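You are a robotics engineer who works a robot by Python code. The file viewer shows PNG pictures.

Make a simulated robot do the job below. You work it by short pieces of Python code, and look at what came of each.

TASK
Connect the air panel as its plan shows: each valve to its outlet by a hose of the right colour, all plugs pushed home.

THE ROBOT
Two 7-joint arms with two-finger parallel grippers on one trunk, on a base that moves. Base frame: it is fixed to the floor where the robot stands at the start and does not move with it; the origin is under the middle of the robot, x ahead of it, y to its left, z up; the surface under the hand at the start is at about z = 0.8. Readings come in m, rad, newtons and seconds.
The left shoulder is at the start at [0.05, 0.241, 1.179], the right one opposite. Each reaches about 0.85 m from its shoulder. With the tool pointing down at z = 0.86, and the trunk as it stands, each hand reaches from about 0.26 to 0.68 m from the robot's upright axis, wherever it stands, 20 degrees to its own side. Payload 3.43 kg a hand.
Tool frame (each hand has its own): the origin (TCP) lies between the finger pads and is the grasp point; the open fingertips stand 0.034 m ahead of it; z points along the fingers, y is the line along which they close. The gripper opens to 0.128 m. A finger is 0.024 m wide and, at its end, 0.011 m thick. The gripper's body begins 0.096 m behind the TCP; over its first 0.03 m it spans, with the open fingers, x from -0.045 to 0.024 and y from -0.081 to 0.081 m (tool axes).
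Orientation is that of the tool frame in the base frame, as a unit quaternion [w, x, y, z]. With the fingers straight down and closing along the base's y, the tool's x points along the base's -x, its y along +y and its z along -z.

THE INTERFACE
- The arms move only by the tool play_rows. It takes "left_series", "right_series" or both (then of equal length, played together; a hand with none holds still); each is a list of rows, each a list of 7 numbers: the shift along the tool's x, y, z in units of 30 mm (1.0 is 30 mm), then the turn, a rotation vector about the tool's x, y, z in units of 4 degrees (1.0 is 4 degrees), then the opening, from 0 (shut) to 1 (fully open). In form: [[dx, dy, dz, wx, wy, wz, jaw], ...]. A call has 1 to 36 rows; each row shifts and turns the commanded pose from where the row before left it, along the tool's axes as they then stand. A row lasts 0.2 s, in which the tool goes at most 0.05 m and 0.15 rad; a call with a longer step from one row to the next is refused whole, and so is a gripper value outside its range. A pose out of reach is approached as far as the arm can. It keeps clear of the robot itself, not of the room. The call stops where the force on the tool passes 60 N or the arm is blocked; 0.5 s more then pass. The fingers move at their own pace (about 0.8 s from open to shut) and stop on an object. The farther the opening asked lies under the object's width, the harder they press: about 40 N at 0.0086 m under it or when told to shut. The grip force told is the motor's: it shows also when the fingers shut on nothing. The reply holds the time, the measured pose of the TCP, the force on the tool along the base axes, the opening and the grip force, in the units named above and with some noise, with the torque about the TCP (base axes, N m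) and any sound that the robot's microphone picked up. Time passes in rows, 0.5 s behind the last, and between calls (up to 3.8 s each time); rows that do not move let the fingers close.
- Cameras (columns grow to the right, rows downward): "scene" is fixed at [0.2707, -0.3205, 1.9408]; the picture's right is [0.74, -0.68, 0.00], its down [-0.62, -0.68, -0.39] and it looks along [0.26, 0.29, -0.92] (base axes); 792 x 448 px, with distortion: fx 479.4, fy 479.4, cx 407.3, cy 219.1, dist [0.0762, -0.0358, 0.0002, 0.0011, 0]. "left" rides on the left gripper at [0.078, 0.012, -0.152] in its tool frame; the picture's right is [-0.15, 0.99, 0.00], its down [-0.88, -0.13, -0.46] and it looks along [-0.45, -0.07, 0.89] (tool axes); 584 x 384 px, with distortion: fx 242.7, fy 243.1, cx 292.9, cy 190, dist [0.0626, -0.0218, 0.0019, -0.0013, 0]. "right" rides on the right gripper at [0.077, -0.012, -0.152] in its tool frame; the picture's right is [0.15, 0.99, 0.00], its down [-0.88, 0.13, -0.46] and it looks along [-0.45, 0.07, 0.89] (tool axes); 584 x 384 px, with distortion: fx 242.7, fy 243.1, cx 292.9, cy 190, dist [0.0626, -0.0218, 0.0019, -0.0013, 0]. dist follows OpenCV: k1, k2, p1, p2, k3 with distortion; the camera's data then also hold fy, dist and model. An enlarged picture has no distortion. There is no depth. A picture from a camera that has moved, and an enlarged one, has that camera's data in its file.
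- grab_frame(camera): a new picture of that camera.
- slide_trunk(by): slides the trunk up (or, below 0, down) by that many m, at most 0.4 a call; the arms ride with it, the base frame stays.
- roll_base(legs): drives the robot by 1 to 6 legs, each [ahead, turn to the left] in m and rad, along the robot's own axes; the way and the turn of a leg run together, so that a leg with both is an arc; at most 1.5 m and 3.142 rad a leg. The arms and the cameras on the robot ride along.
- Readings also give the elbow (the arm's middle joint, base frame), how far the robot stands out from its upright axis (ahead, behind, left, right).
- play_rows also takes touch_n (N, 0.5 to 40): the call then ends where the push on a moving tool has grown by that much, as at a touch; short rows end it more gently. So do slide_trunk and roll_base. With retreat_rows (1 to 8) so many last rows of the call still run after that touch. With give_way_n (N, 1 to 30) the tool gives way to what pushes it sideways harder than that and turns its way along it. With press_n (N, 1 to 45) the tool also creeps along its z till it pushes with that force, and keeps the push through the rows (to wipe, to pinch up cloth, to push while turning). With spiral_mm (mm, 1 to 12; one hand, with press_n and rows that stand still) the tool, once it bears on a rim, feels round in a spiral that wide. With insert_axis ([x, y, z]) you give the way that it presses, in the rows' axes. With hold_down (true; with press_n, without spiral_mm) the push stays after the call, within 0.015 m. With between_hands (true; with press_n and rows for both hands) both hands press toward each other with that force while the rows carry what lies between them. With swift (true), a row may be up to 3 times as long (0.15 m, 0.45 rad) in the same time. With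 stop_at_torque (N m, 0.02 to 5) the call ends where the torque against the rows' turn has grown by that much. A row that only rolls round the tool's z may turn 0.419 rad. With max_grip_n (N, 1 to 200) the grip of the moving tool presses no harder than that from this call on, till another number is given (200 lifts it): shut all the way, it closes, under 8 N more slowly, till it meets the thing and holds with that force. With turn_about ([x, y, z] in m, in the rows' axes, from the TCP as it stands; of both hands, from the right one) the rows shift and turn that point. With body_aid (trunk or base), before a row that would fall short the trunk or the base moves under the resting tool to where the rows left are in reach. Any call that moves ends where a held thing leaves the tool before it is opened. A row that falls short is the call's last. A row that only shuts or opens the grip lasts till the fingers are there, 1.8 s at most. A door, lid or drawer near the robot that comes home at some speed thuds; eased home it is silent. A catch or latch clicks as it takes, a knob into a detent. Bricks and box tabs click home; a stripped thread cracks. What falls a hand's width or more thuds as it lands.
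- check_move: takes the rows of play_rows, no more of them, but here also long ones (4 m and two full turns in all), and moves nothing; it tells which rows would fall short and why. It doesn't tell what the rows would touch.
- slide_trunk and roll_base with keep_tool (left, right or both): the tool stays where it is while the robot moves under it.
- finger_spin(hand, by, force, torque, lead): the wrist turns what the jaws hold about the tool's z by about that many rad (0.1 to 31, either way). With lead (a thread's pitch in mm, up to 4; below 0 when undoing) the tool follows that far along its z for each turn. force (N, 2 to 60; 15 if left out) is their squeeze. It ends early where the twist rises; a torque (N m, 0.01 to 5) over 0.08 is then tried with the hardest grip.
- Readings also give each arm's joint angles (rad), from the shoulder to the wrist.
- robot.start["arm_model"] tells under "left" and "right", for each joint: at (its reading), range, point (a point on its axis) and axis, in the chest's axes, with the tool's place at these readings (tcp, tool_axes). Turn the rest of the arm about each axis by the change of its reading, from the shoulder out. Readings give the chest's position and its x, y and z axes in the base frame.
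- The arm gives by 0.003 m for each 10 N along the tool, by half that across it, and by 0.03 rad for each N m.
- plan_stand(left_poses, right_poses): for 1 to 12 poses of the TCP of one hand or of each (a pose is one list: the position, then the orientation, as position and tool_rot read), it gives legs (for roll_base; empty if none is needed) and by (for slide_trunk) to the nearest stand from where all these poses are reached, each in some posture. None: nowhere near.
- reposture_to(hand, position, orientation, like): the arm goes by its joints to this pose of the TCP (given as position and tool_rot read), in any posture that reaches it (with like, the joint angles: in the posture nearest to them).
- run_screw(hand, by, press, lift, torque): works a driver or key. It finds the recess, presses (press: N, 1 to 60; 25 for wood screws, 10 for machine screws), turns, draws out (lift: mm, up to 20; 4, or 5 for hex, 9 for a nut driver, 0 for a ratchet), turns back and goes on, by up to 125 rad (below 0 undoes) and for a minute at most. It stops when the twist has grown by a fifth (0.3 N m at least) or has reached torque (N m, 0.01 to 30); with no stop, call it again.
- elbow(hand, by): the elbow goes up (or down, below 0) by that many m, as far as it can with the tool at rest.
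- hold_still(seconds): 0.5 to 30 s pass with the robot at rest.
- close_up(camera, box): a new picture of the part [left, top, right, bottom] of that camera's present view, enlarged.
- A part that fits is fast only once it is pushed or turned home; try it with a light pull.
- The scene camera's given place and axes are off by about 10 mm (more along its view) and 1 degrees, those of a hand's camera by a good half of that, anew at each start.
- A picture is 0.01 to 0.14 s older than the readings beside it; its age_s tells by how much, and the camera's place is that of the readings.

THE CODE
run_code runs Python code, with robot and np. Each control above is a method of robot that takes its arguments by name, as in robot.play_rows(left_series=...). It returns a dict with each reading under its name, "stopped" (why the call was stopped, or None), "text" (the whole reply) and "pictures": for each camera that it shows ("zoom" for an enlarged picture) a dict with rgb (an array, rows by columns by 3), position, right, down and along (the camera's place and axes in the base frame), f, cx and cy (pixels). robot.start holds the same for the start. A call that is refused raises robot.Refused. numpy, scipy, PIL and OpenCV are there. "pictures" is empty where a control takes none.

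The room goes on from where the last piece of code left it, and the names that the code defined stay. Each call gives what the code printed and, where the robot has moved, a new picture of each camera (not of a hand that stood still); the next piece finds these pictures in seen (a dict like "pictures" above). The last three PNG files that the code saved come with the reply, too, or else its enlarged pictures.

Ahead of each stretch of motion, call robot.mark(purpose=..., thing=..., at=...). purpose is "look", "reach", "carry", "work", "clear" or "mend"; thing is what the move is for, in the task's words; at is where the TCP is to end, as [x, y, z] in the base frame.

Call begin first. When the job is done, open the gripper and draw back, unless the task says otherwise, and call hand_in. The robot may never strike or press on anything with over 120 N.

Request:
begin()

```text
The code runs in /workdir/runs/start0.
time: 0.0
left_position: [0.4228, 0.123, 1.2326]
left_tool_rot: [0.0, 0.0, 1.0, 0.0]
left_contact_force: [-0.2, 0.1, 0.2]
left_torque: [0.01, -0.02, 0.01]
left_opening: 0.1279
left_grip_force: 0.0
left_joint angles: [2.122, 0.45, -1.407, 1.431, -1.093, 2.011, -2.009]
left_elbow: [0.2918, 0.3583, 1.3354]
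right_position: [0.3697, -0.2373, 1.0008]
right_tool_rot: [0.0, 0.0, 1.0, 0.0]
right_contact_force: [0.4, -0.7, -0.3]
right_torque: [-0.02, 0.04, -0.02]
right_opening: 0.128
right_grip_force: 0.1
right_joint angles: [1.358, 0.99, -1.117, 2.149, -1.518, 1.864, -2.0]
right_elbow: [0.2303, -0.491, 1.147]
trunk travel left (down, up): [-0.35, 0.051]
robot x, y, heading: [0.0005, 0.0005, -0.003]
stands out: [0.468, 0.28, 0.425, 0.558]
chest position: [0.0008, 0.0008, 1.1785]
chest axes: [[1.0, 0.0, 0.0], [0.0, 1.0, 0.0], [0.0, 0.0, 1.0]]
at 0 s; pictures: scene, right, left
```

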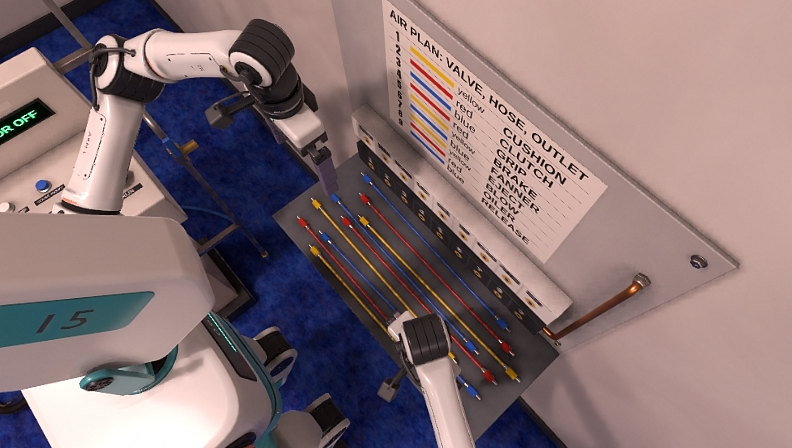

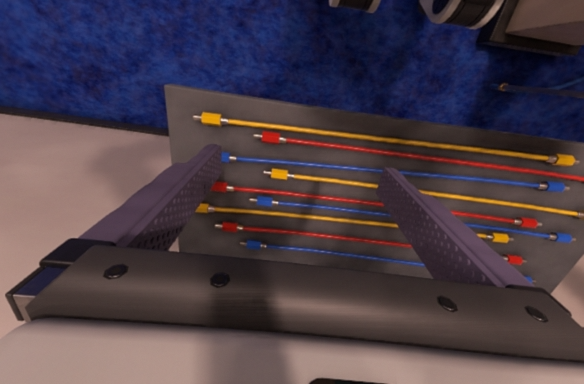

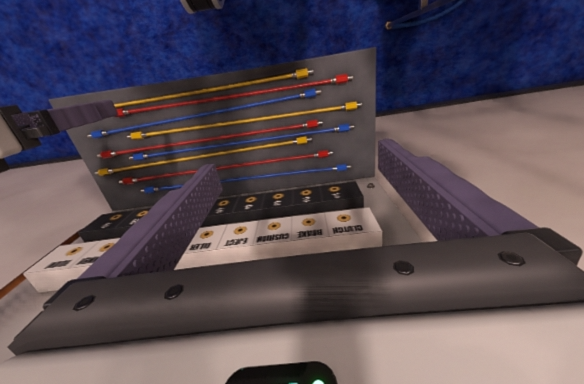

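```python
import numpy as np, cv2
from PIL import Image
print(robot.start.keys())
for k,v in robot.start['pictures'].items():
    print(k, {a:b for a,b in v.items() if a!='rgb'})
print(robot.start['arm_model'])
r=robot.close_up(camera='scene', box=[370,0,620,280]); Image.fromarray(r['pictures']['zoom']['rgb']).save('a.png')
print(r['text']); print({a:b for a,b in r['pictures']['zoom'].items() if a!='rgb'}, r['pictures']['zoom']['rgb'].shape)
r=robot.close_up(camera='scene', box=[345,100,475,250]); Image.fromarray(r['pictures']['zoom']['rgb']).save('b.png')
r=robot.close_up(camera='scene', box=[440,200,580,350]); Image.fromarray(r['pictures']['zoom']['rgb']).save('c.png')
```

```text
dict_keys(['stopped', 'text', 'time', 'left_position', 'left_tool_rot', 'left_contact_force', 'left_torque', 'left_opening', 'left_grip_force', 'left_joint angles', 'left_elbow', 'right_position', 'right_tool_rot', 'right_contact_force', 'right_torque', 'right_opening', 'right_grip_force', 'right_joint angles', 'right_elbow', 'trunk travel left (down, up)', 'robot x, y, heading', 'stands out', 'chest position', 'chest axes', 'pictures', 'arm_model'])
scene {'position': array([ 0.2707, -0.3205,  1.9408]), 'right': array([ 0.7364, -0.6766,  0.    ]), 'down': array([-0.6226, -0.6777, -0.3913]), 'along': array([ 0.2648,  0.2882, -0.9203]), 'f': 479.4, 'cx': 407.3, 'cy': 219.1, 'fy': 479.4, 'dist': array([ 0.0762, -0.0358,  0.0002,  0.0011,  0.    ]), 'model': 'radial', 'age_s': 0.104}
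right {'position': array([ 0.2921, -0.2498,  1.1527]), 'right': array([-1.446e-01,  9.895e-01, -1.000e-04]), 'down': array([0.8808, 0.1288, 0.4557]), 'along': array([ 0.4509,  0.0659, -0.8902]), 'f': 242.7, 'cx': 292.9, 'cy': 190.0, 'fy': 243.1, 'dist': array([ 0.0626, -0.0218,  0.0019, -0.0013,  0.    ]), 'model': 'radial', 'age_s': 0.042}
left {'position': array([0.3456, 0.1358, 1.3837]), 'right': array([ 1.470e-01,  9.891e-01, -1.000e-04]), 'down': array([ 0.8793, -0.1306,  0.4579]), 'along': array([ 0.4529, -0.0674, -0.889 ]), 'f': 242.7, 'cx': 292.9, 'cy': 190.0, 'fy': 243.1, 'dist': array([ 0.0626, -0.0218,  0.0019, -0.0013,  0.    ]), 'model': 'radial', 'age_s': 0.036}
{'left': {'at': [2.12249, 0.45047, -1.40674, 1.43152, -1.09223, 2.00992, -2.00835], 'range': [[-1.15192, 2.96706], [-0.40143, 2.56563], [-2.56563, 2.56563], [0.03491, 2.51327], [-2.86234, 2.86234], [-2.00713, 2.00713], [-3.00197, 3.00197]], 'point': [[0.05, 0.1768, 0.0], [0.05, 0.2412, 0.0], [0.1213, 0.2816, 0.0439], [0.2933, 0.3584, 0.1536], [0.3445, 0.2908, 0.2028], [0.4229, 0.1237, 0.2897], [0.4229, 0.1236, 0.2347]], 'axis': [[0.0, -1.0, 0.0], [-0.5241, 0.0, 0.8516], [-0.7667, -0.4354, -0.4719], [0.5776, -0.147, -0.8029], [-0.3839, 0.8192, -0.4261], [0.9055, 0.4244, 0.0002], [-0.0007, 0.0009, 1.0]], 'slides': [False, False, False, False, False, False, False], 'tcp': [0.423, 0.1235, 0.0537], 'tool_axes': [[-1.0, -0.0008, -0.0007], [-0.0008, 1.0, -0.0009], [0.0007, -0.0009, -1.0]]}, 'right': {'at': [1.35822, 0.98943, -1.11736, 2.14885, -1.51791, 1.86384, -1.99962], 'range': [[-1.15192, 2.96706], [-0.40143, 2.56563], [-2.56563, 2.56563], [0.03491, 2.51327], [-2.86234, 2.86234], [-2.00713, 2.00713], [-3.00197, 3.00197]], 'point': [[0.05, -0.1767, 0.0], [0.05, -0.2411, 0.0], [0.0999, -0.3189, -0.0108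], [0.2329, -0.4903, -0.0305], [0.2893, -0.4154, -0.0018], [0.3707, -0.2379, 0.0572], [0.3707, -0.2379, 0.0022]], 'axis': [[0.0, -1.0, 0.0], [-0.211, 0.0, -0.9775], [0.5368, -0.8357, -0.1159], [-0.1682, -0.2405, 0.956], [0.3991, 0.8701, 0.2891], [-0.909, 0.4168, 0.0003], [-0.0002, 0.0004, -1.0]], 'slides': [False, False, False, False, False, False, False], 'tcp': [0.3706, -0.2378, -0.1788], 'tool_axes': [[-1.0, 0.0011, 0.0002], [0.0011, 1.0, 0.0004], [-0.0002, 0.0004, -1.0]]}}
1.61 times; it has an f, cx and cy of its own
{'position': array([ 0.2707, -0.3205,  1.9408]), 'right': array([ 0.7364, -0.6766,  0.    ]), 'down': array([-0.6226, -0.6777, -0.3913]), 'along': array([ 0.2648,  0.2882, -0.9203]), 'f': 774.0, 'cx': 256.9, 'cy': 348.8, 'age_s': 0.104} (447, 792, 3)
at 0 s; pictures: a.png, b.png, c.png
```

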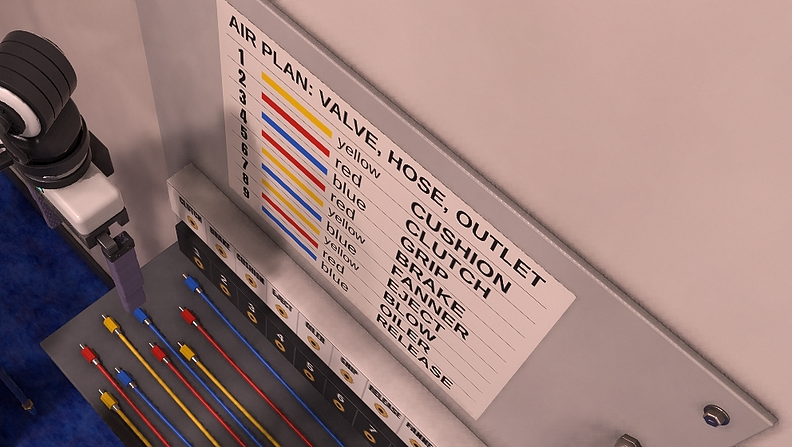

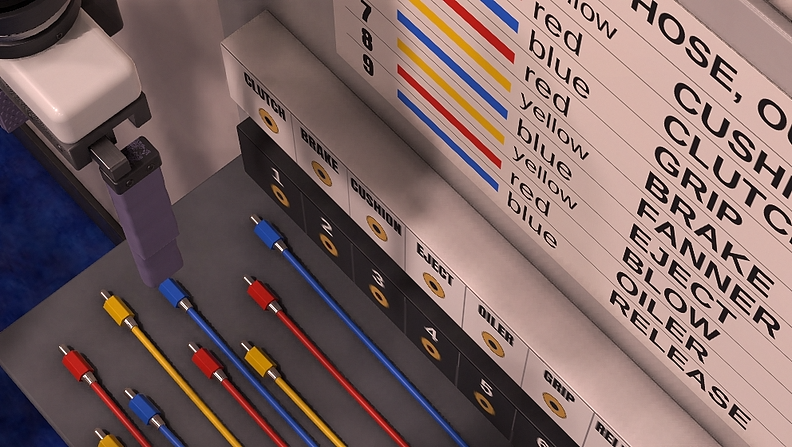

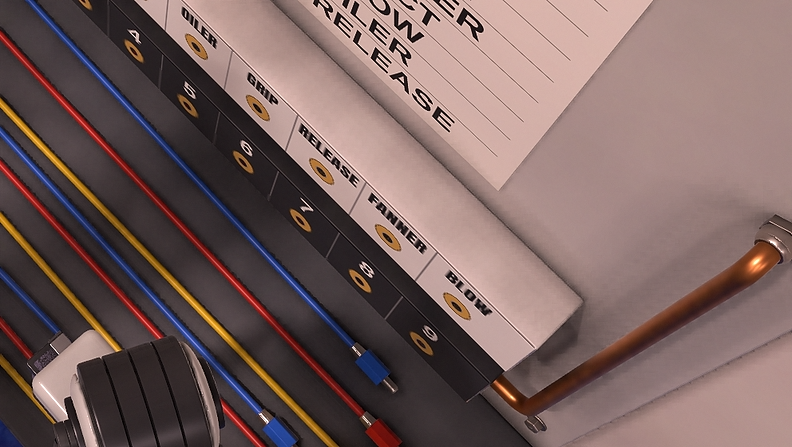

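```python
def zoom(cam, box, name=None):
    r=robot.close_up(camera=cam, box=[int(b) for b in box]); z=r['pictures']['zoom']
    if name: Image.fromarray(z['rgb']).save(name)
    return z
zp=zoom('scene',[375,0,615,270])
# rectify plan
src=np.float32([[217,0],[577,296],[478,418],[231,190]])
zp2=zoom('scene',[380,20,620,275])
z1=zoom('left',[180,165,400,270],'b.png')
z2=zoom('left',[10,165,230,300],'c.png')
img=zp['rgb']
Image.fromarray(cv2.resize(img,None,fx=1.6,fy=1.6,interpolation=cv2.INTER_CUBIC)).save('a.png')
```

```text
at 0 s; pictures: b.png, c.png, a.png
```

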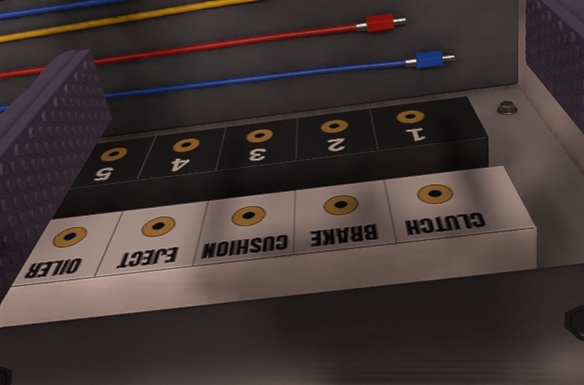

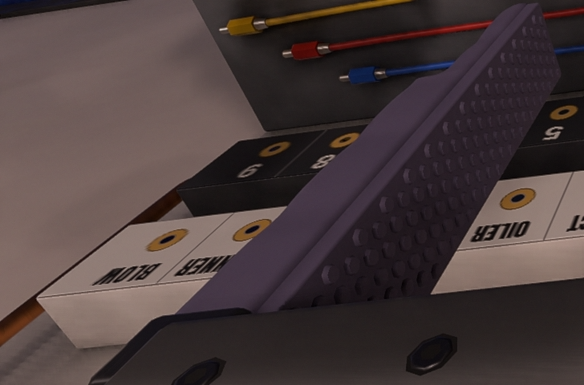

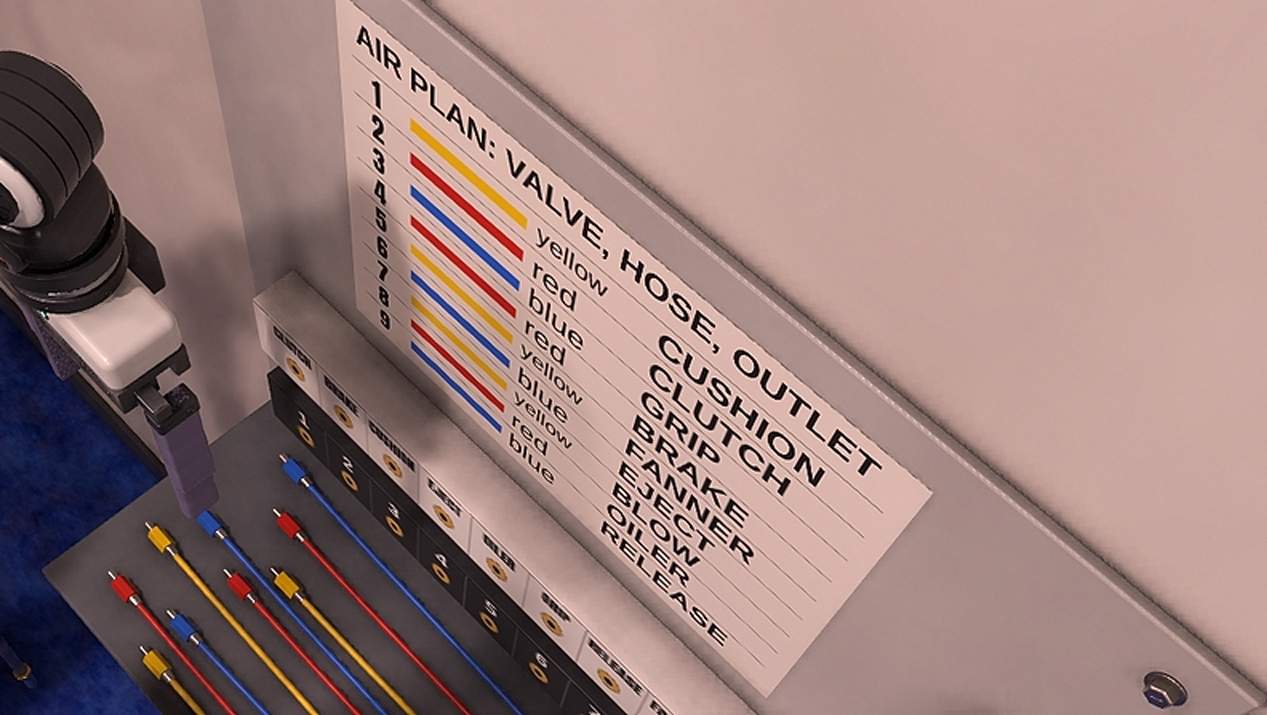

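```python
from scipy.spatial.transform import Rotation as Rot
from scipy import ndimage as ndi
from scipy.optimize import least_squares
np.set_printoptions(precision=4, suppress=True, linewidth=160)
def Kd(c):
    K=np.array([[c['f'],0,c['cx']],[0,c.get('fy',c['f']),c['cy']],[0,0,1.]])
    return K, np.array(c.get('dist',np.zeros(5)),float)
def Rcam(c):
    R=np.array([c['right'],c['down'],c['along']],float).T
    U,_,Vt=np.linalg.svd(R); return U@Vt
def ray(c,uv):
    K,d=Kd(c); p=cv2.undistortPoints(np.array(uv,float).reshape(1,1,2),K,d).ravel()
    v=Rcam(c)@np.array([p[0],p[1],1.]); return np.array(c['position'],float), v/np.linalg.norm(v)
def proj(c,P):
    K,d=Kd(c); P=np.atleast_2d(P); Q=(P-np.array(c['position']))@Rcam(c)
    uv,_=cv2.projectPoints(Q.reshape(-1,1,3),np.zeros(3),np.zeros(3),K,d); uv=uv.reshape(-1,2)
    return uv[0] if len(uv)==1 else uv
def tri(rays):
    A=np.zeros((3,3)); b=np.zeros(3)
    for o,v in rays:
        M=np.eye(3)-np.outer(v,v); A+=M; b+=M@o
    P=np.linalg.solve(A,b)
    return P,[float(np.linalg.norm(np.cross(P-o,v))) for o,v in rays]
def onplane(c,uv,p0,n):
    o,v=ray(c,uv); n=np.array(n,float); return o+v*((np.array(p0)-o)@n)/(v@n)
S0=robot.start['pictures']
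zs=[zoom('scene',[345,115,477,190]),zoom('scene',[365,165,497,240]),zoom('scene',[400,215,532,290]),zoom('scene',[440,262,572,337])]
Image.fromarray(np.vstack([np.hstack([zs[0]['rgb'],zs[1]['rgb']]),np.hstack([zs[2]['rgb'],zs[3]['rgb']])])).save('a.png')
for z in zs: print(z['rgb'].shape,z['f'],z['cx'],z['cy'])
zl=[zoom('left',[275,175,373,239]),zoom('left',[190,185,288,249]),zoom('left',[45,205,143,269])]
for z in zl: print(z['rgb'].shape,z['f'],z['cx'],z['cy'])
Image.fromarray(np.hstack([z['rgb'] for z in zl])).save('b.png')
```

```text
(447, 792, 3) 2869.2 374.2 621.0
(447, 792, 3) 2860.0 255.5 322.2
(447, 792, 3) 2863.0 47.4 24.5
(447, 792, 3) 2866.1 -188.6 -254.1
(385, 584, 3) 1452.8 106.9 91.4
(385, 584, 3) 1464.7 613.3 30.9
(385, 584, 3) 1491.0 1469.0 -85.7
at 0 s; pictures: a.png, b.png
```

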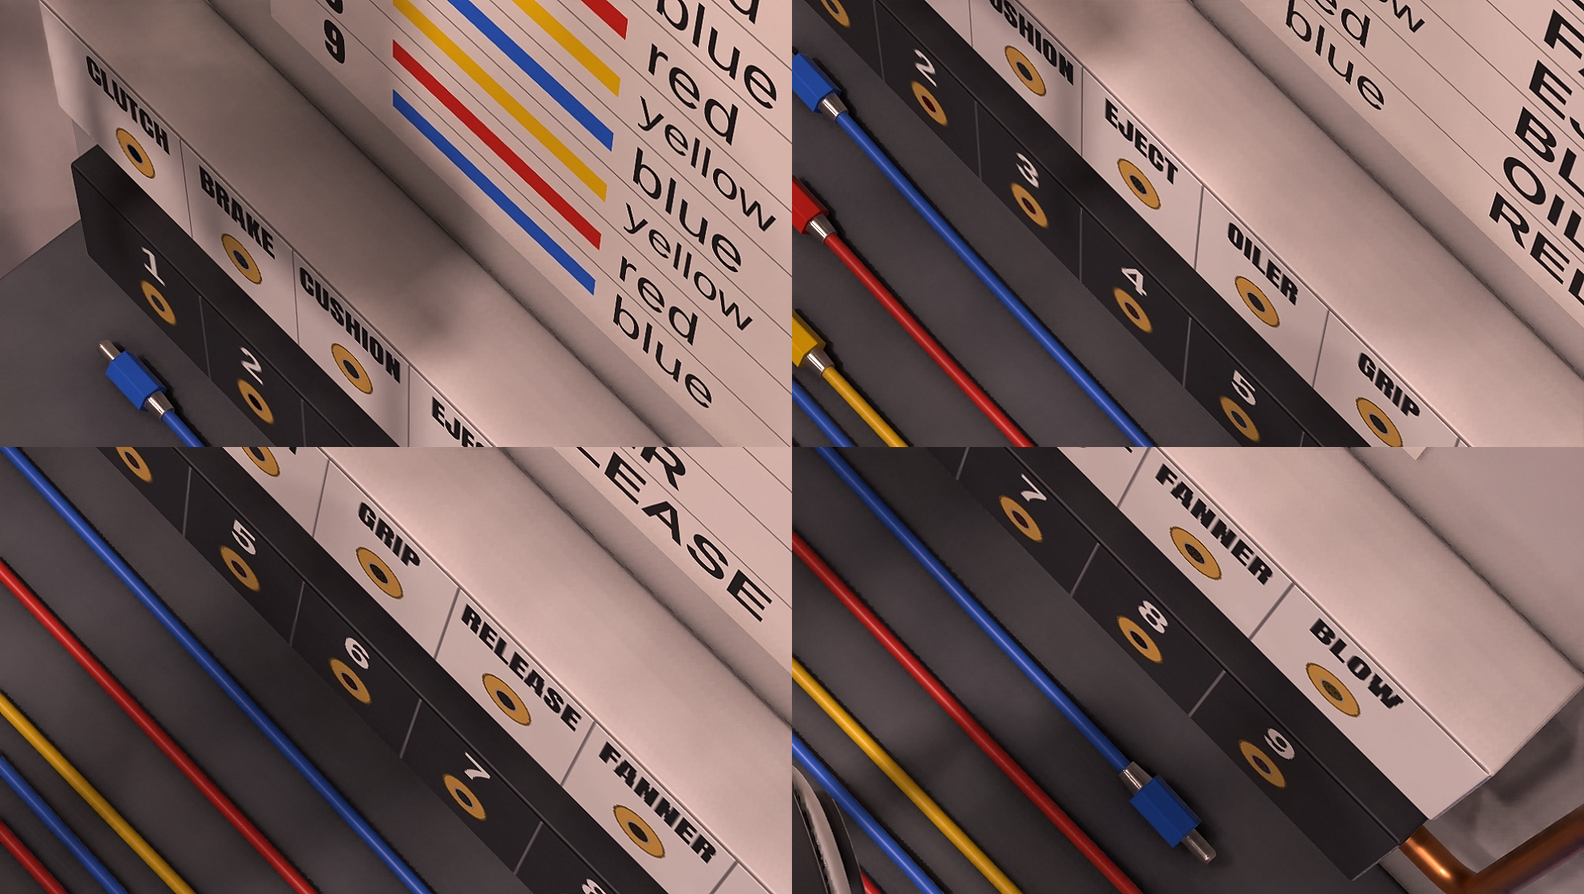

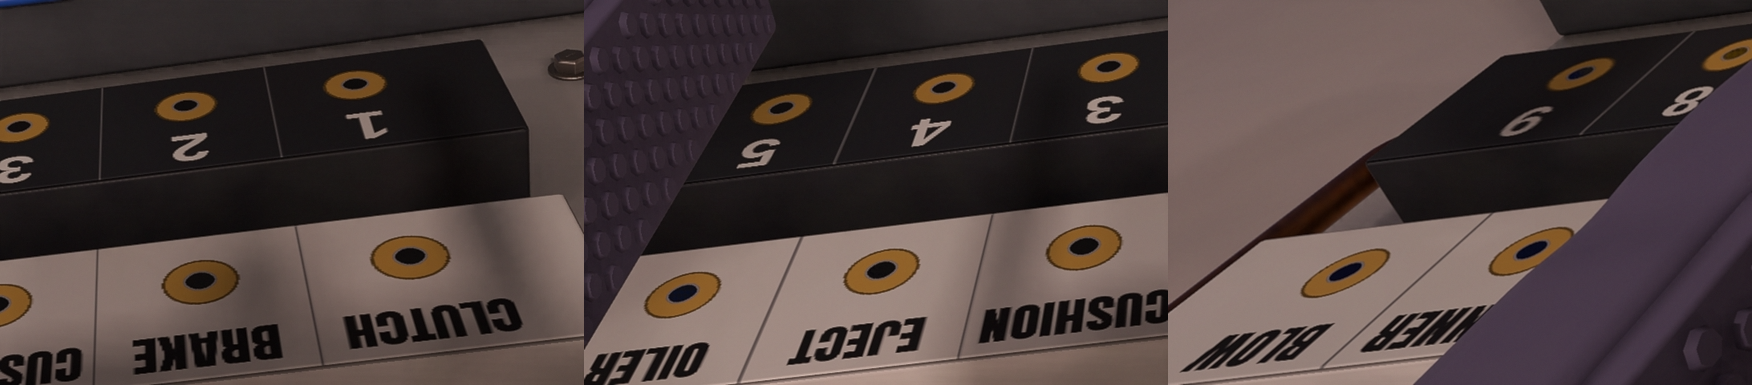

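```python
def ring_mask(rgb):
    hsv=cv2.cvtColor(rgb,cv2.COLOR_RGB2HSV).astype(int)
    return (hsv[...,0]>=10)&(hsv[...,0]<=24)&(hsv[...,1]>115)&(hsv[...,2]>60)
def ring_at(z,uv,rad=60):
    m=ring_mask(z['rgb']); m=ndi.binary_opening(m,iterations=1); m=ndi.binary_fill_holes(ndi.binary_closing(m,iterations=2))
    lab,n=ndi.label(m)
    best=None
    for i in range(1,n+1):
        ys,xs=np.nonzero(lab==i)
        if len(xs)<60: continue
        d=np.hypot(xs.mean()-uv[0],ys.mean()-uv[1])
        if d<rad and (best is None or d<best[0]): best=(d,i)
    if best is None: return None
    cs,_=cv2.findContours((lab==best[1]).astype(np.uint8),cv2.RETR_EXTERNAL,cv2.CHAIN_APPROX_NONE)
    c=max(cs,key=len); e=cv2.fitEllipse(c)
    return np.array(e[0]), e, c.reshape(-1,2)
obsS={'O1':(0,(135,152)),'O2':(0,(241,258)),'O3':(0,(352,368)),'O4':(1,(346,183)),'O5':(1,(465,301)),'O6':(2,(379,126)),'O7':(2,(506,252)),'O8':(3,(403,105)),'O9':(3,(540,242)),
'V1':(0,(158,302)),'V2':(0,(255,402)),'V3':(1,(238,205)),'V4':(1,(341,310)),'V5':(2,(239,121)),'V6':(2,(350,233)),'V7':(3,(229,71)),'V8':(3,(347,191)),'V9':(3,(470,316))}
obsL={'V1':(0,(355,84)),'V2':(0,(186,106)),'V3':(1,(524,67)),'V4':(1,(360,88)),'V5':(1,(197,109)),'V9':(2,(413,74)),'O1':(0,(410,257)),'O2':(0,(200,281)),'O3':(1,(500,247)),'O4':(1,(297,271)),'O5':(1,(98,294)),'O9':(2,(177,273))}
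RS={};RL={}
for k,(i,uv) in obsS.items():
    r=ring_at(zs[i],uv); RS[k]=(zs[i],r[0],r[2])
for k,(i,uv) in obsL.items():
    r=ring_at(zl[i],uv); RL[k]=(zl[i],r[0],r[2])
for k in RL:
    P,e=tri([ray(*RS[k][:2]),ray(*RL[k][:2])]); print(k,P,np.round(e,4), RS[k][1]-obsS[k][1], RL[k][1]-obsL[k][1])
```

```text
V1 [0.6179 0.1929 0.8621] [0.005 0.005] [-0.0979  0.1063] [-0.3929  0.5549]
V2 [0.6141 0.1252 0.8695] [0.0044 0.0044] [ 0.0651 -1.0619] [-0.6565  0.056 ]
V3 [0.611  0.0589 0.8755] [0.004 0.004] [-0.898  -0.1648] [0.3517 0.0729]
V4 [ 0.6084 -0.0059  0.8805] [0.0037 0.0037] [-0.7548 -0.3308] [-0.544   0.0365]
V5 [ 0.6063 -0.0701  0.884 ] [0.0037 0.0037] [0.4572 0.0677] [ 0.1379 -0.4058]
V9 [ 0.6005 -0.322   0.892 ] [0.004 0.004] [-0.1052  0.5673] [-0.6426 -0.2053]
O1 [0.6144 0.1901 0.9897] [0.006 0.006] [-0.0449  0.6776] [-0.722 -0.121]
O2 [0.6113 0.1232 0.9945] [0.0051 0.0051] [0.4413 0.8596] [-0.5918  0.5157]
O3 [0.6084 0.0577 0.999 ] [0.0044 0.0044] [-0.4741  0.4398] [-0.1583  0.2066]
O4 [ 0.6059 -0.0067  1.0027] [0.004 0.004] [0.4778 0.5484] [0.1732 0.113 ]
O5 [ 0.6038 -0.0704  1.0056] [0.0037 0.0037] [-0.3714  0.1307] [0.2179 0.5228]
O9 [ 0.5983 -0.3209  1.0113] [0.0036 0.0036] [0.5773 0.4824] [-0.0906 -0.1008]
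at 0 s; pictures: none, as the robot has not moved
```

```python
zr=[zoom('right',[185,100,283,164]),zoom('right',[200,150,298,214]),zoom('right',[190,195,288,259]),zoom('right',[486,145,584,209]),zoom('right',[480,205,578,269]),zoom('left',[275,60,373,124])]
Image.fromarray(np.vstack([np.hstack([z['rgb'][:384] for z in zr[:3]]),np.hstack([z['rgb'][:384] for z in zr[3:]])])).save('a.png')
zq=[zoom('scene',[270,165,402,240]),zoom('scene',[270,205,402,280]),zoom('scene',[430,310,562,385]),zoom('scene',[430,345,562,420])]
Image.fromarray(np.vstack([np.hstack([zq[0]['rgb'],zq[1]['rgb']]),np.hstack([zq[2]['rgb'],zq[3]['rgb']])])).save('b.png')
zl2=[zoom('left',[275,115,373,179]),zoom('left',[75,95,173,159]),zoom('left',[80,140,178,204])]
Image.fromarray(np.hstack([z['rgb'][:384] for z in zl2])).save('c.png')
```

```text
at 0 s; pictures: a.png, b.png, c.png
```

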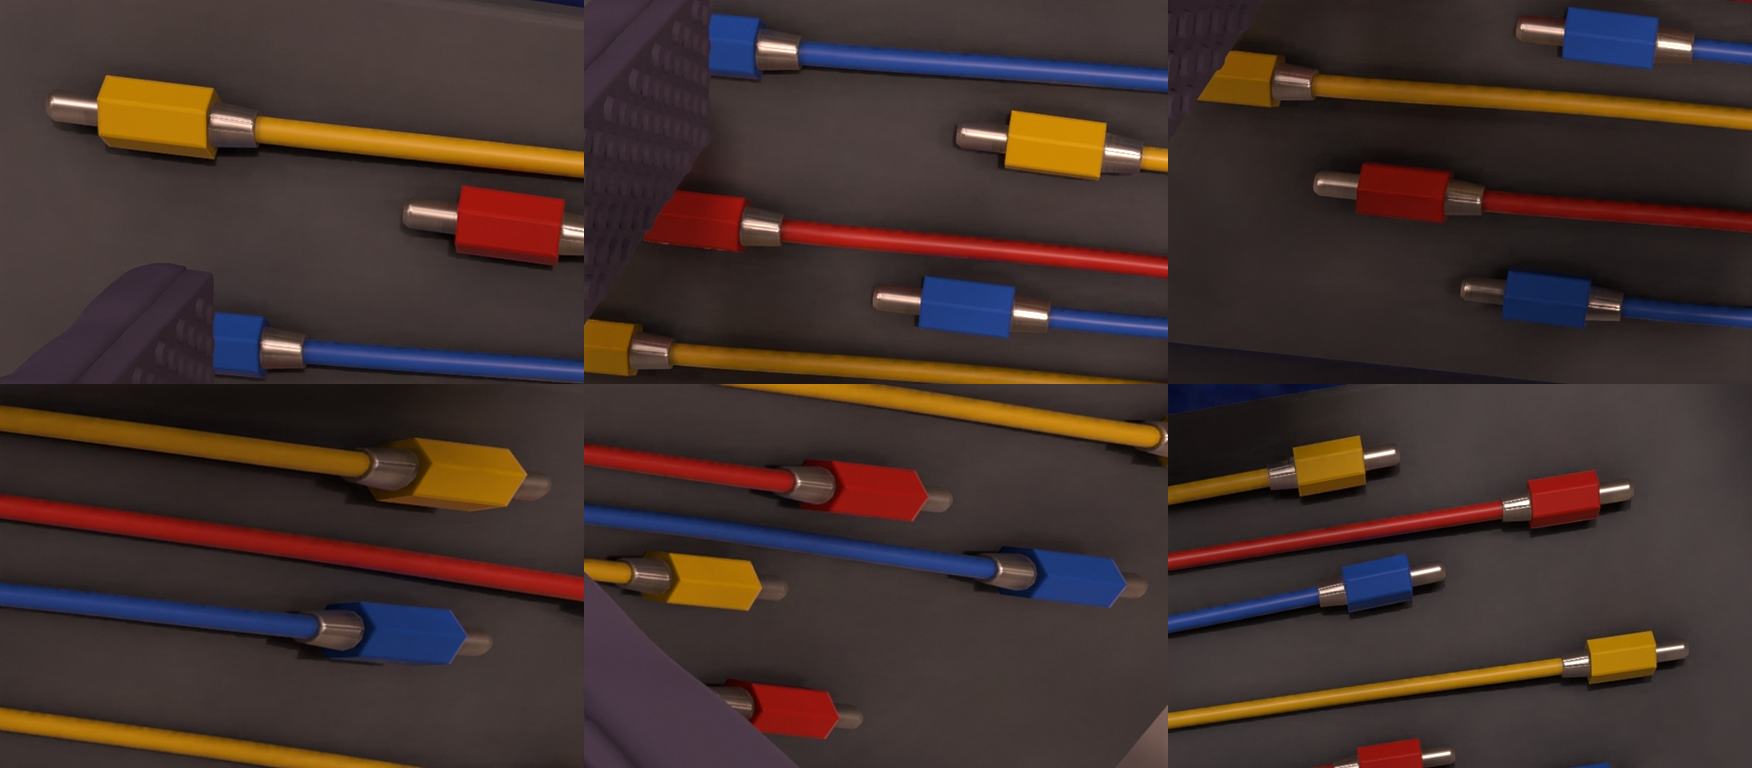

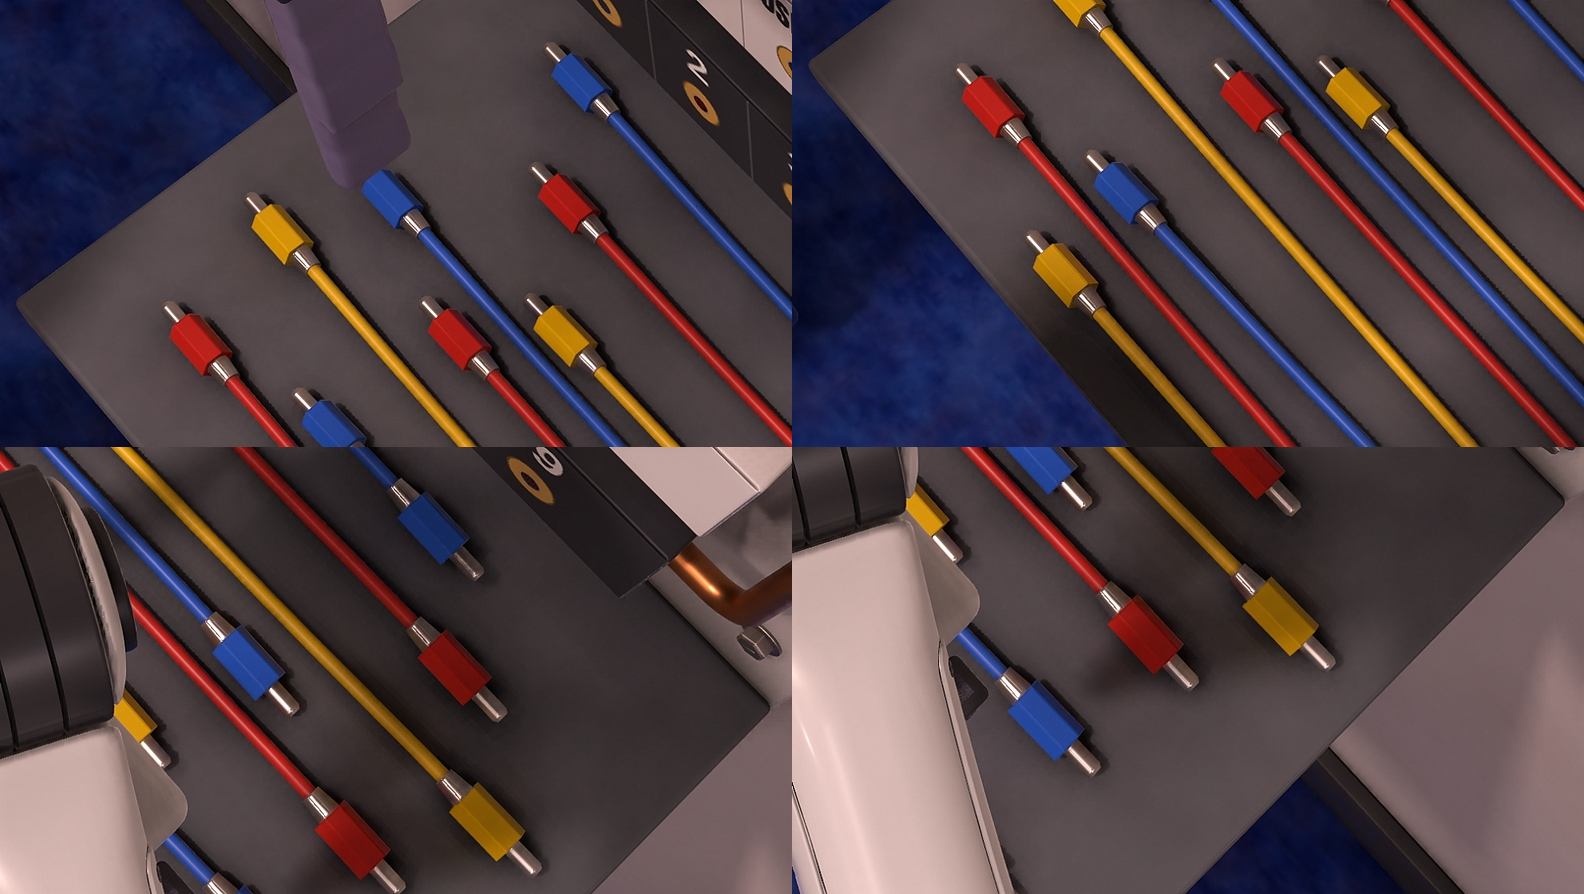

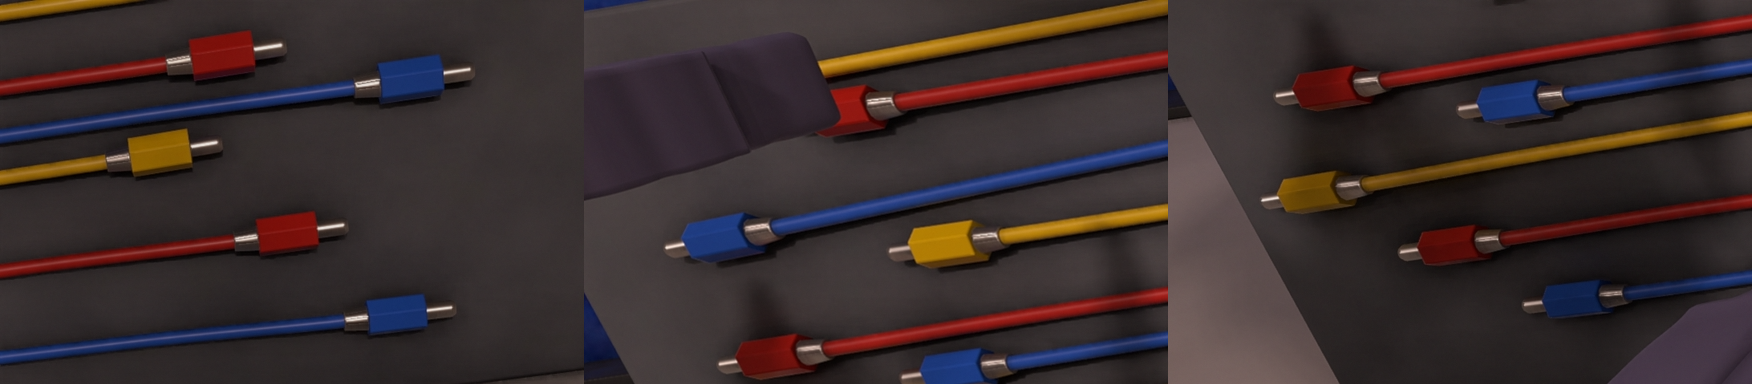

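```python
def cmask(rgb,col):
    hsv=cv2.cvtColor(rgb,cv2.COLOR_RGB2HSV).astype(int); h,s,v=hsv[...,0],hsv[...,1],hsv[...,2]
    if col=='R': return ((h<=6)|(h>=172))&(s>150)&(v>35)
    if col=='Y': return (h>=13)&(h<=28)&(s>170)&(v>55)
    if col=='B': return (h>=102)&(h<=122)&(s>140)&(v>35)
def blob(z,uv,col,op=3):
    m=cmask(z['rgb'],col); m=ndi.binary_opening(ndi.binary_closing(m,iterations=1),iterations=op)
    lab,n=ndi.label(m)
    l=lab[int(uv[1]),int(uv[0])]
    if l==0: return None
    cs,_=cv2.findContours((lab==l).astype(np.uint8),cv2.RETR_EXTERNAL,cv2.CHAIN_APPROX_NONE)
    h=cv2.convexHull(max(cs,key=len)); M=cv2.moments(h)
    return np.array([M['m10']/M['m00'],M['m01']/M['m00']]),h.reshape(-1,2)
# hoses numbered h0 (at the panel) .. h8 (nearest the robot); ends L (+y), R (-y)
HC='BRYBRYBRY'
pl=[ # (zoom, uv, name)
(zr[0],(157,117),'h8R'),(zr[0],(510,225),'h7R'),(zr[1],(471,145),'h5R'),(zr[1],(384,306),'h3R'),(zr[2],(236,192),'h1R'),(zr[2],(379,299),'h0R'),
(zr[3],(450,90),'h8L'),(zr[3],(400,248),'h6L'),(zr[4],(285,106),'h4L'),(zr[4],(485,194),'h3L'),(zr[4],(122,197),'h2L'),(zr[4],(205,327),'h1L'),
(zr[5],(160,80),'h8L'),(zr[5],(397,115),'h7L'),(zr[5],(209,200),'h6L'),(zr[5],(454,272),'h5L'),
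(zl2[0],(222,55),'h4L'),(zl2[0],(411,78),'h3L'),(zl2[0],(160,152),'h2L'),(zl2[0],(287,233),'h1L'),(zl2[0],(397,314),'h0L'),
(zl2[1],(135,237),'h6R'),(zl2[1],(362,243),'h5R'),(zl2[1],(185,357),'h4R'),(zl2[2],(340,102),'h3R'),(zl2[2],(145,191),'h2R'),(zl2[2],(283,244),'h1R'),(zl2[2],(405,299),'h0R'),
(zq[0],(580,82),'h0L'),(zq[0],(567,200),'h1L'),(zq[0],(564,331),'h2L'),(zq[0],(459,335),'h4L'),(zq[0],(282,230),'h5L'),(zq[0],(201,341),'h7L'),(zq[1],(333,188),'h6L'),(zq[1],(273,269),'h8L'),
(zq[2],(433,82),'h0R'),(zq[2],(454,218),'h1R'),(zq[2],(487,374),'h2R'),(zq[2],(248,214),'h3R'),(zq[2],(353,393),'h4R'),(zq[3],(251,272),'h6R')]
def camof(z):
    p=np.array(z['position'])
    return 'scene' if p[2]>1.8 else None
PO=[]
for z,uv,n in pl:
    b=blob(z,uv,HC[int(n[1])])
    cam='scene' if any(z is q for q in zq) else ('right' if any(z is q for q in zr[:5]) else 'left')
    if b is None: print('miss',n,cam); continue
    PO.append((cam,z,n,b[0]))
    print(n,cam,b[0]-uv,onplane(z,b[0],[0,0,.81],[0,0,1]))
```

```text
h8R right [ 0.5283 -1.1595] [ 0.3739 -0.3501  0.81  ]
h7R right [-1.2237 -0.1653] [ 0.3874 -0.268   0.81  ]
h5R right [-0.0846 -1.0694] [ 0.4413 -0.2492  0.81  ]
h3R right [-2.4956  0.4613] [ 0.4922 -0.2674  0.81  ]
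h1R right [-0.6632 -0.1143] [ 0.5511 -0.3208  0.81  ]
h0R right [-1.4702 -0.6618] [ 0.5837 -0.2779  0.81  ]
h8L right [5.9966 0.7905] [0.3608 0.1535 0.81  ]
h6L right [0.6125 0.5281] [0.4018 0.1662 0.81  ]
h4L right [-6.9034 -0.4184] [0.4686 0.1628 0.81  ]
h3L right [ 0.4869 -0.5225] [0.488  0.2381 0.81  ]
h2L right [-1.0654 -0.0227] [0.5041 0.1362 0.81  ]
h1L right [-2.712  -2.6298] [0.5449 0.1847 0.81  ]
h8L left [1.6873 1.0397] [0.3667 0.1523 0.81  ]
h7L left [-1.6389 -0.1725] [0.3899 0.2339 0.81  ]
h6L left [ 0.3731 -2.4002] [0.4077 0.1647 0.81  ]
h5L left [-1.0247  0.1257] [0.4472 0.2523 0.81  ]
h4L left [ 0.1729 -0.4972] [0.4737 0.1621 0.81  ]
h3L left [-0.4128 -0.3701] [0.4934 0.2343 0.81  ]
h2L left [-0.5458 -0.4016] [0.5083 0.1329 0.81  ]
h1L left [ 0.0251 -0.7643] [0.5496 0.1806 0.81  ]
h0L left [-0.6163 -0.7639] [0.5922 0.2231 0.81  ]
h6R left [-0.3038 -0.1931] [ 0.4274 -0.3328  0.81  ]
h5R left [1.376  0.8074] [ 0.4431 -0.2459  0.81  ]
h4R left [ 3.5103 -0.8702] [ 0.4762 -0.3356  0.81  ]
h3R left [ 3.0805 -1.9783] [ 0.4918 -0.265   0.81  ]
h2R left [-3.0916  1.0007] [ 0.5178 -0.3658  0.81  ]
h1R left [-0.1162  0.8532] [ 0.5496 -0.3183  0.81  ]
h0R left [ 0.3995 -0.7012] [ 0.5816 -0.2771  0.81  ]
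h0L scene [-2.113  -0.6035] [0.5958 0.1922 0.81  ]
h1L scene [-0.0484  2.6997] [0.5532 0.15   0.81  ]
h2L scene [-1.1864  3.9278] [0.5111 0.1036 0.81  ]
h4L scene [-1.6141  2.8802] [0.4769 0.1331 0.81  ]
h5L scene [-2.3755  3.2452] [0.4515 0.2235 0.81  ]
h7L scene [-1.8885  2.1053] [0.3939 0.2061 0.81  ]
h6L scene [-3.7576  4.1217] [0.4099 0.1373 0.81  ]
h8L scene [-2.0543  4.505 ] [0.3691 0.1253 0.81  ]
h0R scene [-1.8436 -0.4922] [ 0.5792 -0.3096  0.81  ]
h1R scene [-0.3289  2.6314] [ 0.5466 -0.3519  0.81  ]
h2R scene [-0.2078  1.3281] [ 0.514  -0.3991  0.81  ]
h3R scene [-2.2405  3.0468] [ 0.4888 -0.2969  0.81  ]
h4R scene [-1.0025 -0.2701] [ 0.4721 -0.3691  0.81  ]
h6R scene [2.1657 1.5663] [ 0.423  -0.3652  0.81  ]
at 0 s; pictures: none, as the robot has not moved
```

```python
for i in range(3):
    r=robot.grab_frame(camera='left'); p=r['pictures']['left']; print(p['position'],p['along'], r.get('left_position'), list(r.keys()))
for z in zl+zl2+zr: print(z['position'],z['along'])
OBS=[] # (cam, viewid, camdict, name, uv, sigma_rad)
def slim(z): return {k:v for k,v in z.items() if k!='rgb'}
for k,(z,uv,_) in RS.items(): OBS.append(('scene','s',slim(z),k,uv,0.7/z['f']))
for k,(z,uv,_) in RL.items(): OBS.append(('left','l0',slim(z),k,uv,0.7/z['f']))
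for cam,z,n,uv in PO: OBS.append((cam,{'scene':'s','left':'l0','right':'r0'}[cam],slim(z),n,uv,2.5/z['f']))
def corr(c,d,dv=None):
    R=Rcam(c); p=np.array(c['position'],float)+R@d[:3]; R=R@Rot.from_rotvec(d[3:]).as_matrix()
    if dv is not None: p=p+dv[:3]; R=Rot.from_rotvec(dv[3:]).as_matrix()@R
    o=dict(c); o.update(position=p,right=R[:,0],down=R[:,1],along=R[:,2]); return o
def sockpos(pan,k):
    x0,y0,yaw,zV,zO,pitch,dx,dy=pan
    i=int(k[1])-5; t=np.array([-np.sin(yaw),np.cos(yaw),0]); n=np.array([np.cos(yaw),np.sin(yaw),0])
    P=np.array([x0,y0,zV if k[0]=='V' else zO])-t*i*pitch
    if k[0]=='O': P=P+n*dx+t*dy
    return P
CAL={'scene':np.zeros(6),'left':np.zeros(6),'right':np.zeros(6)}
PAN=np.array([0.61,-0.065,0,0.88,1.0,0.064,0,0]); PTS={}; ZP=0.81; VW={}
EXTRA=[]
def bundle(verbose=True):
    global PAN,ZP
    names=sorted({o[3] for o in OBS if o[3][0]=='h'}); views=sorted({o[1] for o in OBS if o[1]!='s'})
    for n in names:
        if n not in PTS:
            o=[o for o in OBS if o[3]==n][0]; PTS[n]=onplane(corr(o[2],CAL[o[0]]),o[4],[0,0,ZP],[0,0,1])[:2]
    pre=[]
    for cam,v,c,n,uv,s in OBS:
        K,d=Kd(c); q=cv2.undistortPoints(np.array(uv,float).reshape(1,1,2),K,d).ravel()
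        pre.append((cam,v,Rcam(c),np.array(c['position'],float),n,q,s))
    x0=np.r_[CAL['scene'],CAL['left'],CAL['right'],PAN,ZP,np.concatenate([PTS[n] for n in names]),np.concatenate([VW.get(v,np.zeros(6)) for v in views])]
    def un(x):
        cal={'scene':x[:6],'left':x[6:12],'right':x[12:18]}; pan=x[18:26]; zp=x[26]
        pts={n:x[27+2*i:29+2*i] for i,n in enumerate(names)}; b=27+2*len(names)
        vw={v:x[b+6*i:b+6*i+6] for i,v in enumerate(views)}; return cal,pan,zp,pts,vw
    def res(x):
        cal,pan,zp,pts,vw=un(x); out=[]
        Rc={k:cv2.Rodrigues(v[3:].copy())[0] for k,v in cal.items()}; Rv={k:cv2.Rodrigues(v[3:].copy())[0] for k,v in vw.items()}
        for cam,v,R,p,n,q,s in pre:
            p=p+R@cal[cam][:3]; R=R@Rc[cam]
            if v!='s': p=p+vw[v][:3]; R=Rv[v]@R
            P=np.r_[pts[n],zp] if n[0]=='h' else sockpos(pan,n)
            Q=(P-p)@R; out.append((Q[:2]/Q[2]-q)/s)
        out.append(cal['scene']/np.r_[.01,.01,.015,[.0175]*3])
        for k in('left','right'): out.append(cal[k]/np.r_[[.004]*3,[.009]*3])
        for v in views: out.append(vw[v]/np.r_[[.0004]*3,[.0007]*3])
        out.append(pan[6:8]/np.array([.001,.001]))
        for f in EXTRA: out.append(np.atleast_1d(f(cal,pan,zp,pts)))
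        return np.concatenate(out)
    s=least_squares(res,x0,x_scale=0.001,loss='soft_l1',f_scale=2.0)
    cal,PAN,ZP,pts,vw=un(s.x); CAL.update(cal); PTS.update(pts); VW.update(vw)
    C=np.linalg.inv(s.jac.T@s.jac); sd=np.sqrt(np.diag(C))
    if verbose:
        rr=s.fun[:2*len(OBS)].reshape(-1,2); print('rms',np.sqrt((rr**2).mean()), 'bad',[(OBS[i][1],OBS[i][3],np.round(rr[i],1)) for i in range(len(OBS)) if np.abs(rr[i]).max()>3.5])
        for i,k in enumerate(CAL): print(k,CAL[k],sd[6*i:6*i+6])
        print('PAN',PAN,sd[18:26]); print('ZP',ZP,sd[26])
bundle()
for n in sorted(PTS): print(n,PTS[n])
for i in range(9): print(i,np.linalg.norm(PTS[f'h{i}L']-PTS[f'h{i}R']))
```

```text
[0.3456 0.1358 1.3837] [ 0.4529 -0.0674 -0.889 ] None ['stopped', 'text', 'taken', 'pictures']
[0.3456 0.1358 1.3837] [ 0.4529 -0.0674 -0.889 ] None ['stopped', 'text', 'taken', 'pictures']
[0.3456 0.1358 1.3837] [ 0.4529 -0.0674 -0.889 ] None ['stopped', 'text', 'taken', 'pictures']
[0.3456 0.1358 1.3837] [ 0.4529 -0.0674 -0.889 ]
[0.3456 0.1358 1.3837] [ 0.4529 -0.0674 -0.889 ]
[0.3456 0.1358 1.3837] [ 0.4529 -0.0674 -0.889 ]
[0.3456 0.1358 1.3837] [ 0.4529 -0.0674 -0.889 ]
[0.3456 0.1358 1.3837] [ 0.4529 -0.0674 -0.889 ]
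[0.3456 0.1358 1.3837] [ 0.4529 -0.0674 -0.889 ]
[ 0.2921 -0.2498  1.1527] [ 0.4509  0.0659 -0.8902]
[ 0.2921 -0.2498  1.1527] [ 0.4509  0.0659 -0.8902]
[ 0.2921 -0.2498  1.1527] [ 0.4509  0.0659 -0.8902]
[ 0.2921 -0.2498  1.1527] [ 0.4509  0.0659 -0.8902]
[ 0.2921 -0.2498  1.1527] [ 0.4509  0.0659 -0.8902]
[0.3456 0.1358 1.3837] [ 0.4529 -0.0674 -0.889 ]
rms 0.2435446158545443 bad []
scene [-0.0068 -0.0055  0.0103  0.0075 -0.0131 -0.016 ] [0.0048 0.0041 0.0085 0.0034 0.0044 0.0059]
left [ 0.0001  0.0003 -0.0011  0.0062 -0.0071 -0.0061] [0.0036 0.0032 0.0031 0.0048 0.0031 0.0056]
right [-0.0017 -0.0004  0.0007  0.0048 -0.0034  0.0069] [0.0035 0.0034 0.0031 0.0049 0.0052 0.0055]
PAN [ 0.5849 -0.0554  0.0021  0.9266  1.0367  0.0601 -0.0003 -0.0001] [0.0048 0.0033 0.0063 0.0054 0.0044 0.0007 0.0005 0.0002]
ZP 0.8110410244195403 0.006599156575306654
h0L [0.5865 0.2189]
h0R [ 0.5789 -0.2818]
h1L [0.5445 0.1765]
h1R [ 0.5469 -0.3241]
h2L [0.5036 0.1289]
h2R [ 0.5154 -0.372 ]
h3L [0.4884 0.2301]
h3R [ 0.4889 -0.2707]
h4L [0.4691 0.1569]
h4R [ 0.4735 -0.3426]
h5L [0.4422 0.2476]
h5R [ 0.4392 -0.2521]
h6L [0.4027 0.1603]
h6R [ 0.4245 -0.3399]
h7L [0.3851 0.2292]
h7R [ 0.3853 -0.2705]
h8L [0.362 0.148]
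h8R [ 0.3713 -0.3519]
0 0.5008392138603379
1 0.5005673855849062
2 0.5010766163326439
3 0.5008251279273124
4 0.49958204571605547
5 0.4997224004772082
6 0.500634395256499
7 0.4996707424201522
8 0.5000165202672054
at 0 s; pictures: none, as the robot has not moved
```

```python
g1=zoom('scene',[190,40,370,200]); g2=zoom('scene',[350,300,490,420]); g3=zoom('left',[0,70,130,170])
Image.fromarray(np.hstack([g1['rgb'],g2['rgb']])).resize((2000,564),Image.LANCZOS).save('a.png')
Image.fromarray(g3['rgb']).resize((1168,770),Image.LANCZOS).save('b.png')
Image.fromarray(np.hstack([S0['left']['rgb'],S0['right']['rgb']])).resize((2044,672),Image.LANCZOS).save('c.png')
print({k:v for k,v in g1.items() if k!='rgb'})
```

```text
{'position': array([ 0.2707, -0.3205,  1.9408]), 'right': array([ 0.7364, -0.6766,  0.    ]), 'down': array([-0.6226, -0.6777, -0.3913]), 'along': array([ 0.2648,  0.2882, -0.9203]), 'f': 1352.7, 'cx': 750.9, 'cy': 500.3, 'age_s': 0.104}
at 0 s; pictures: a.png, b.png
```

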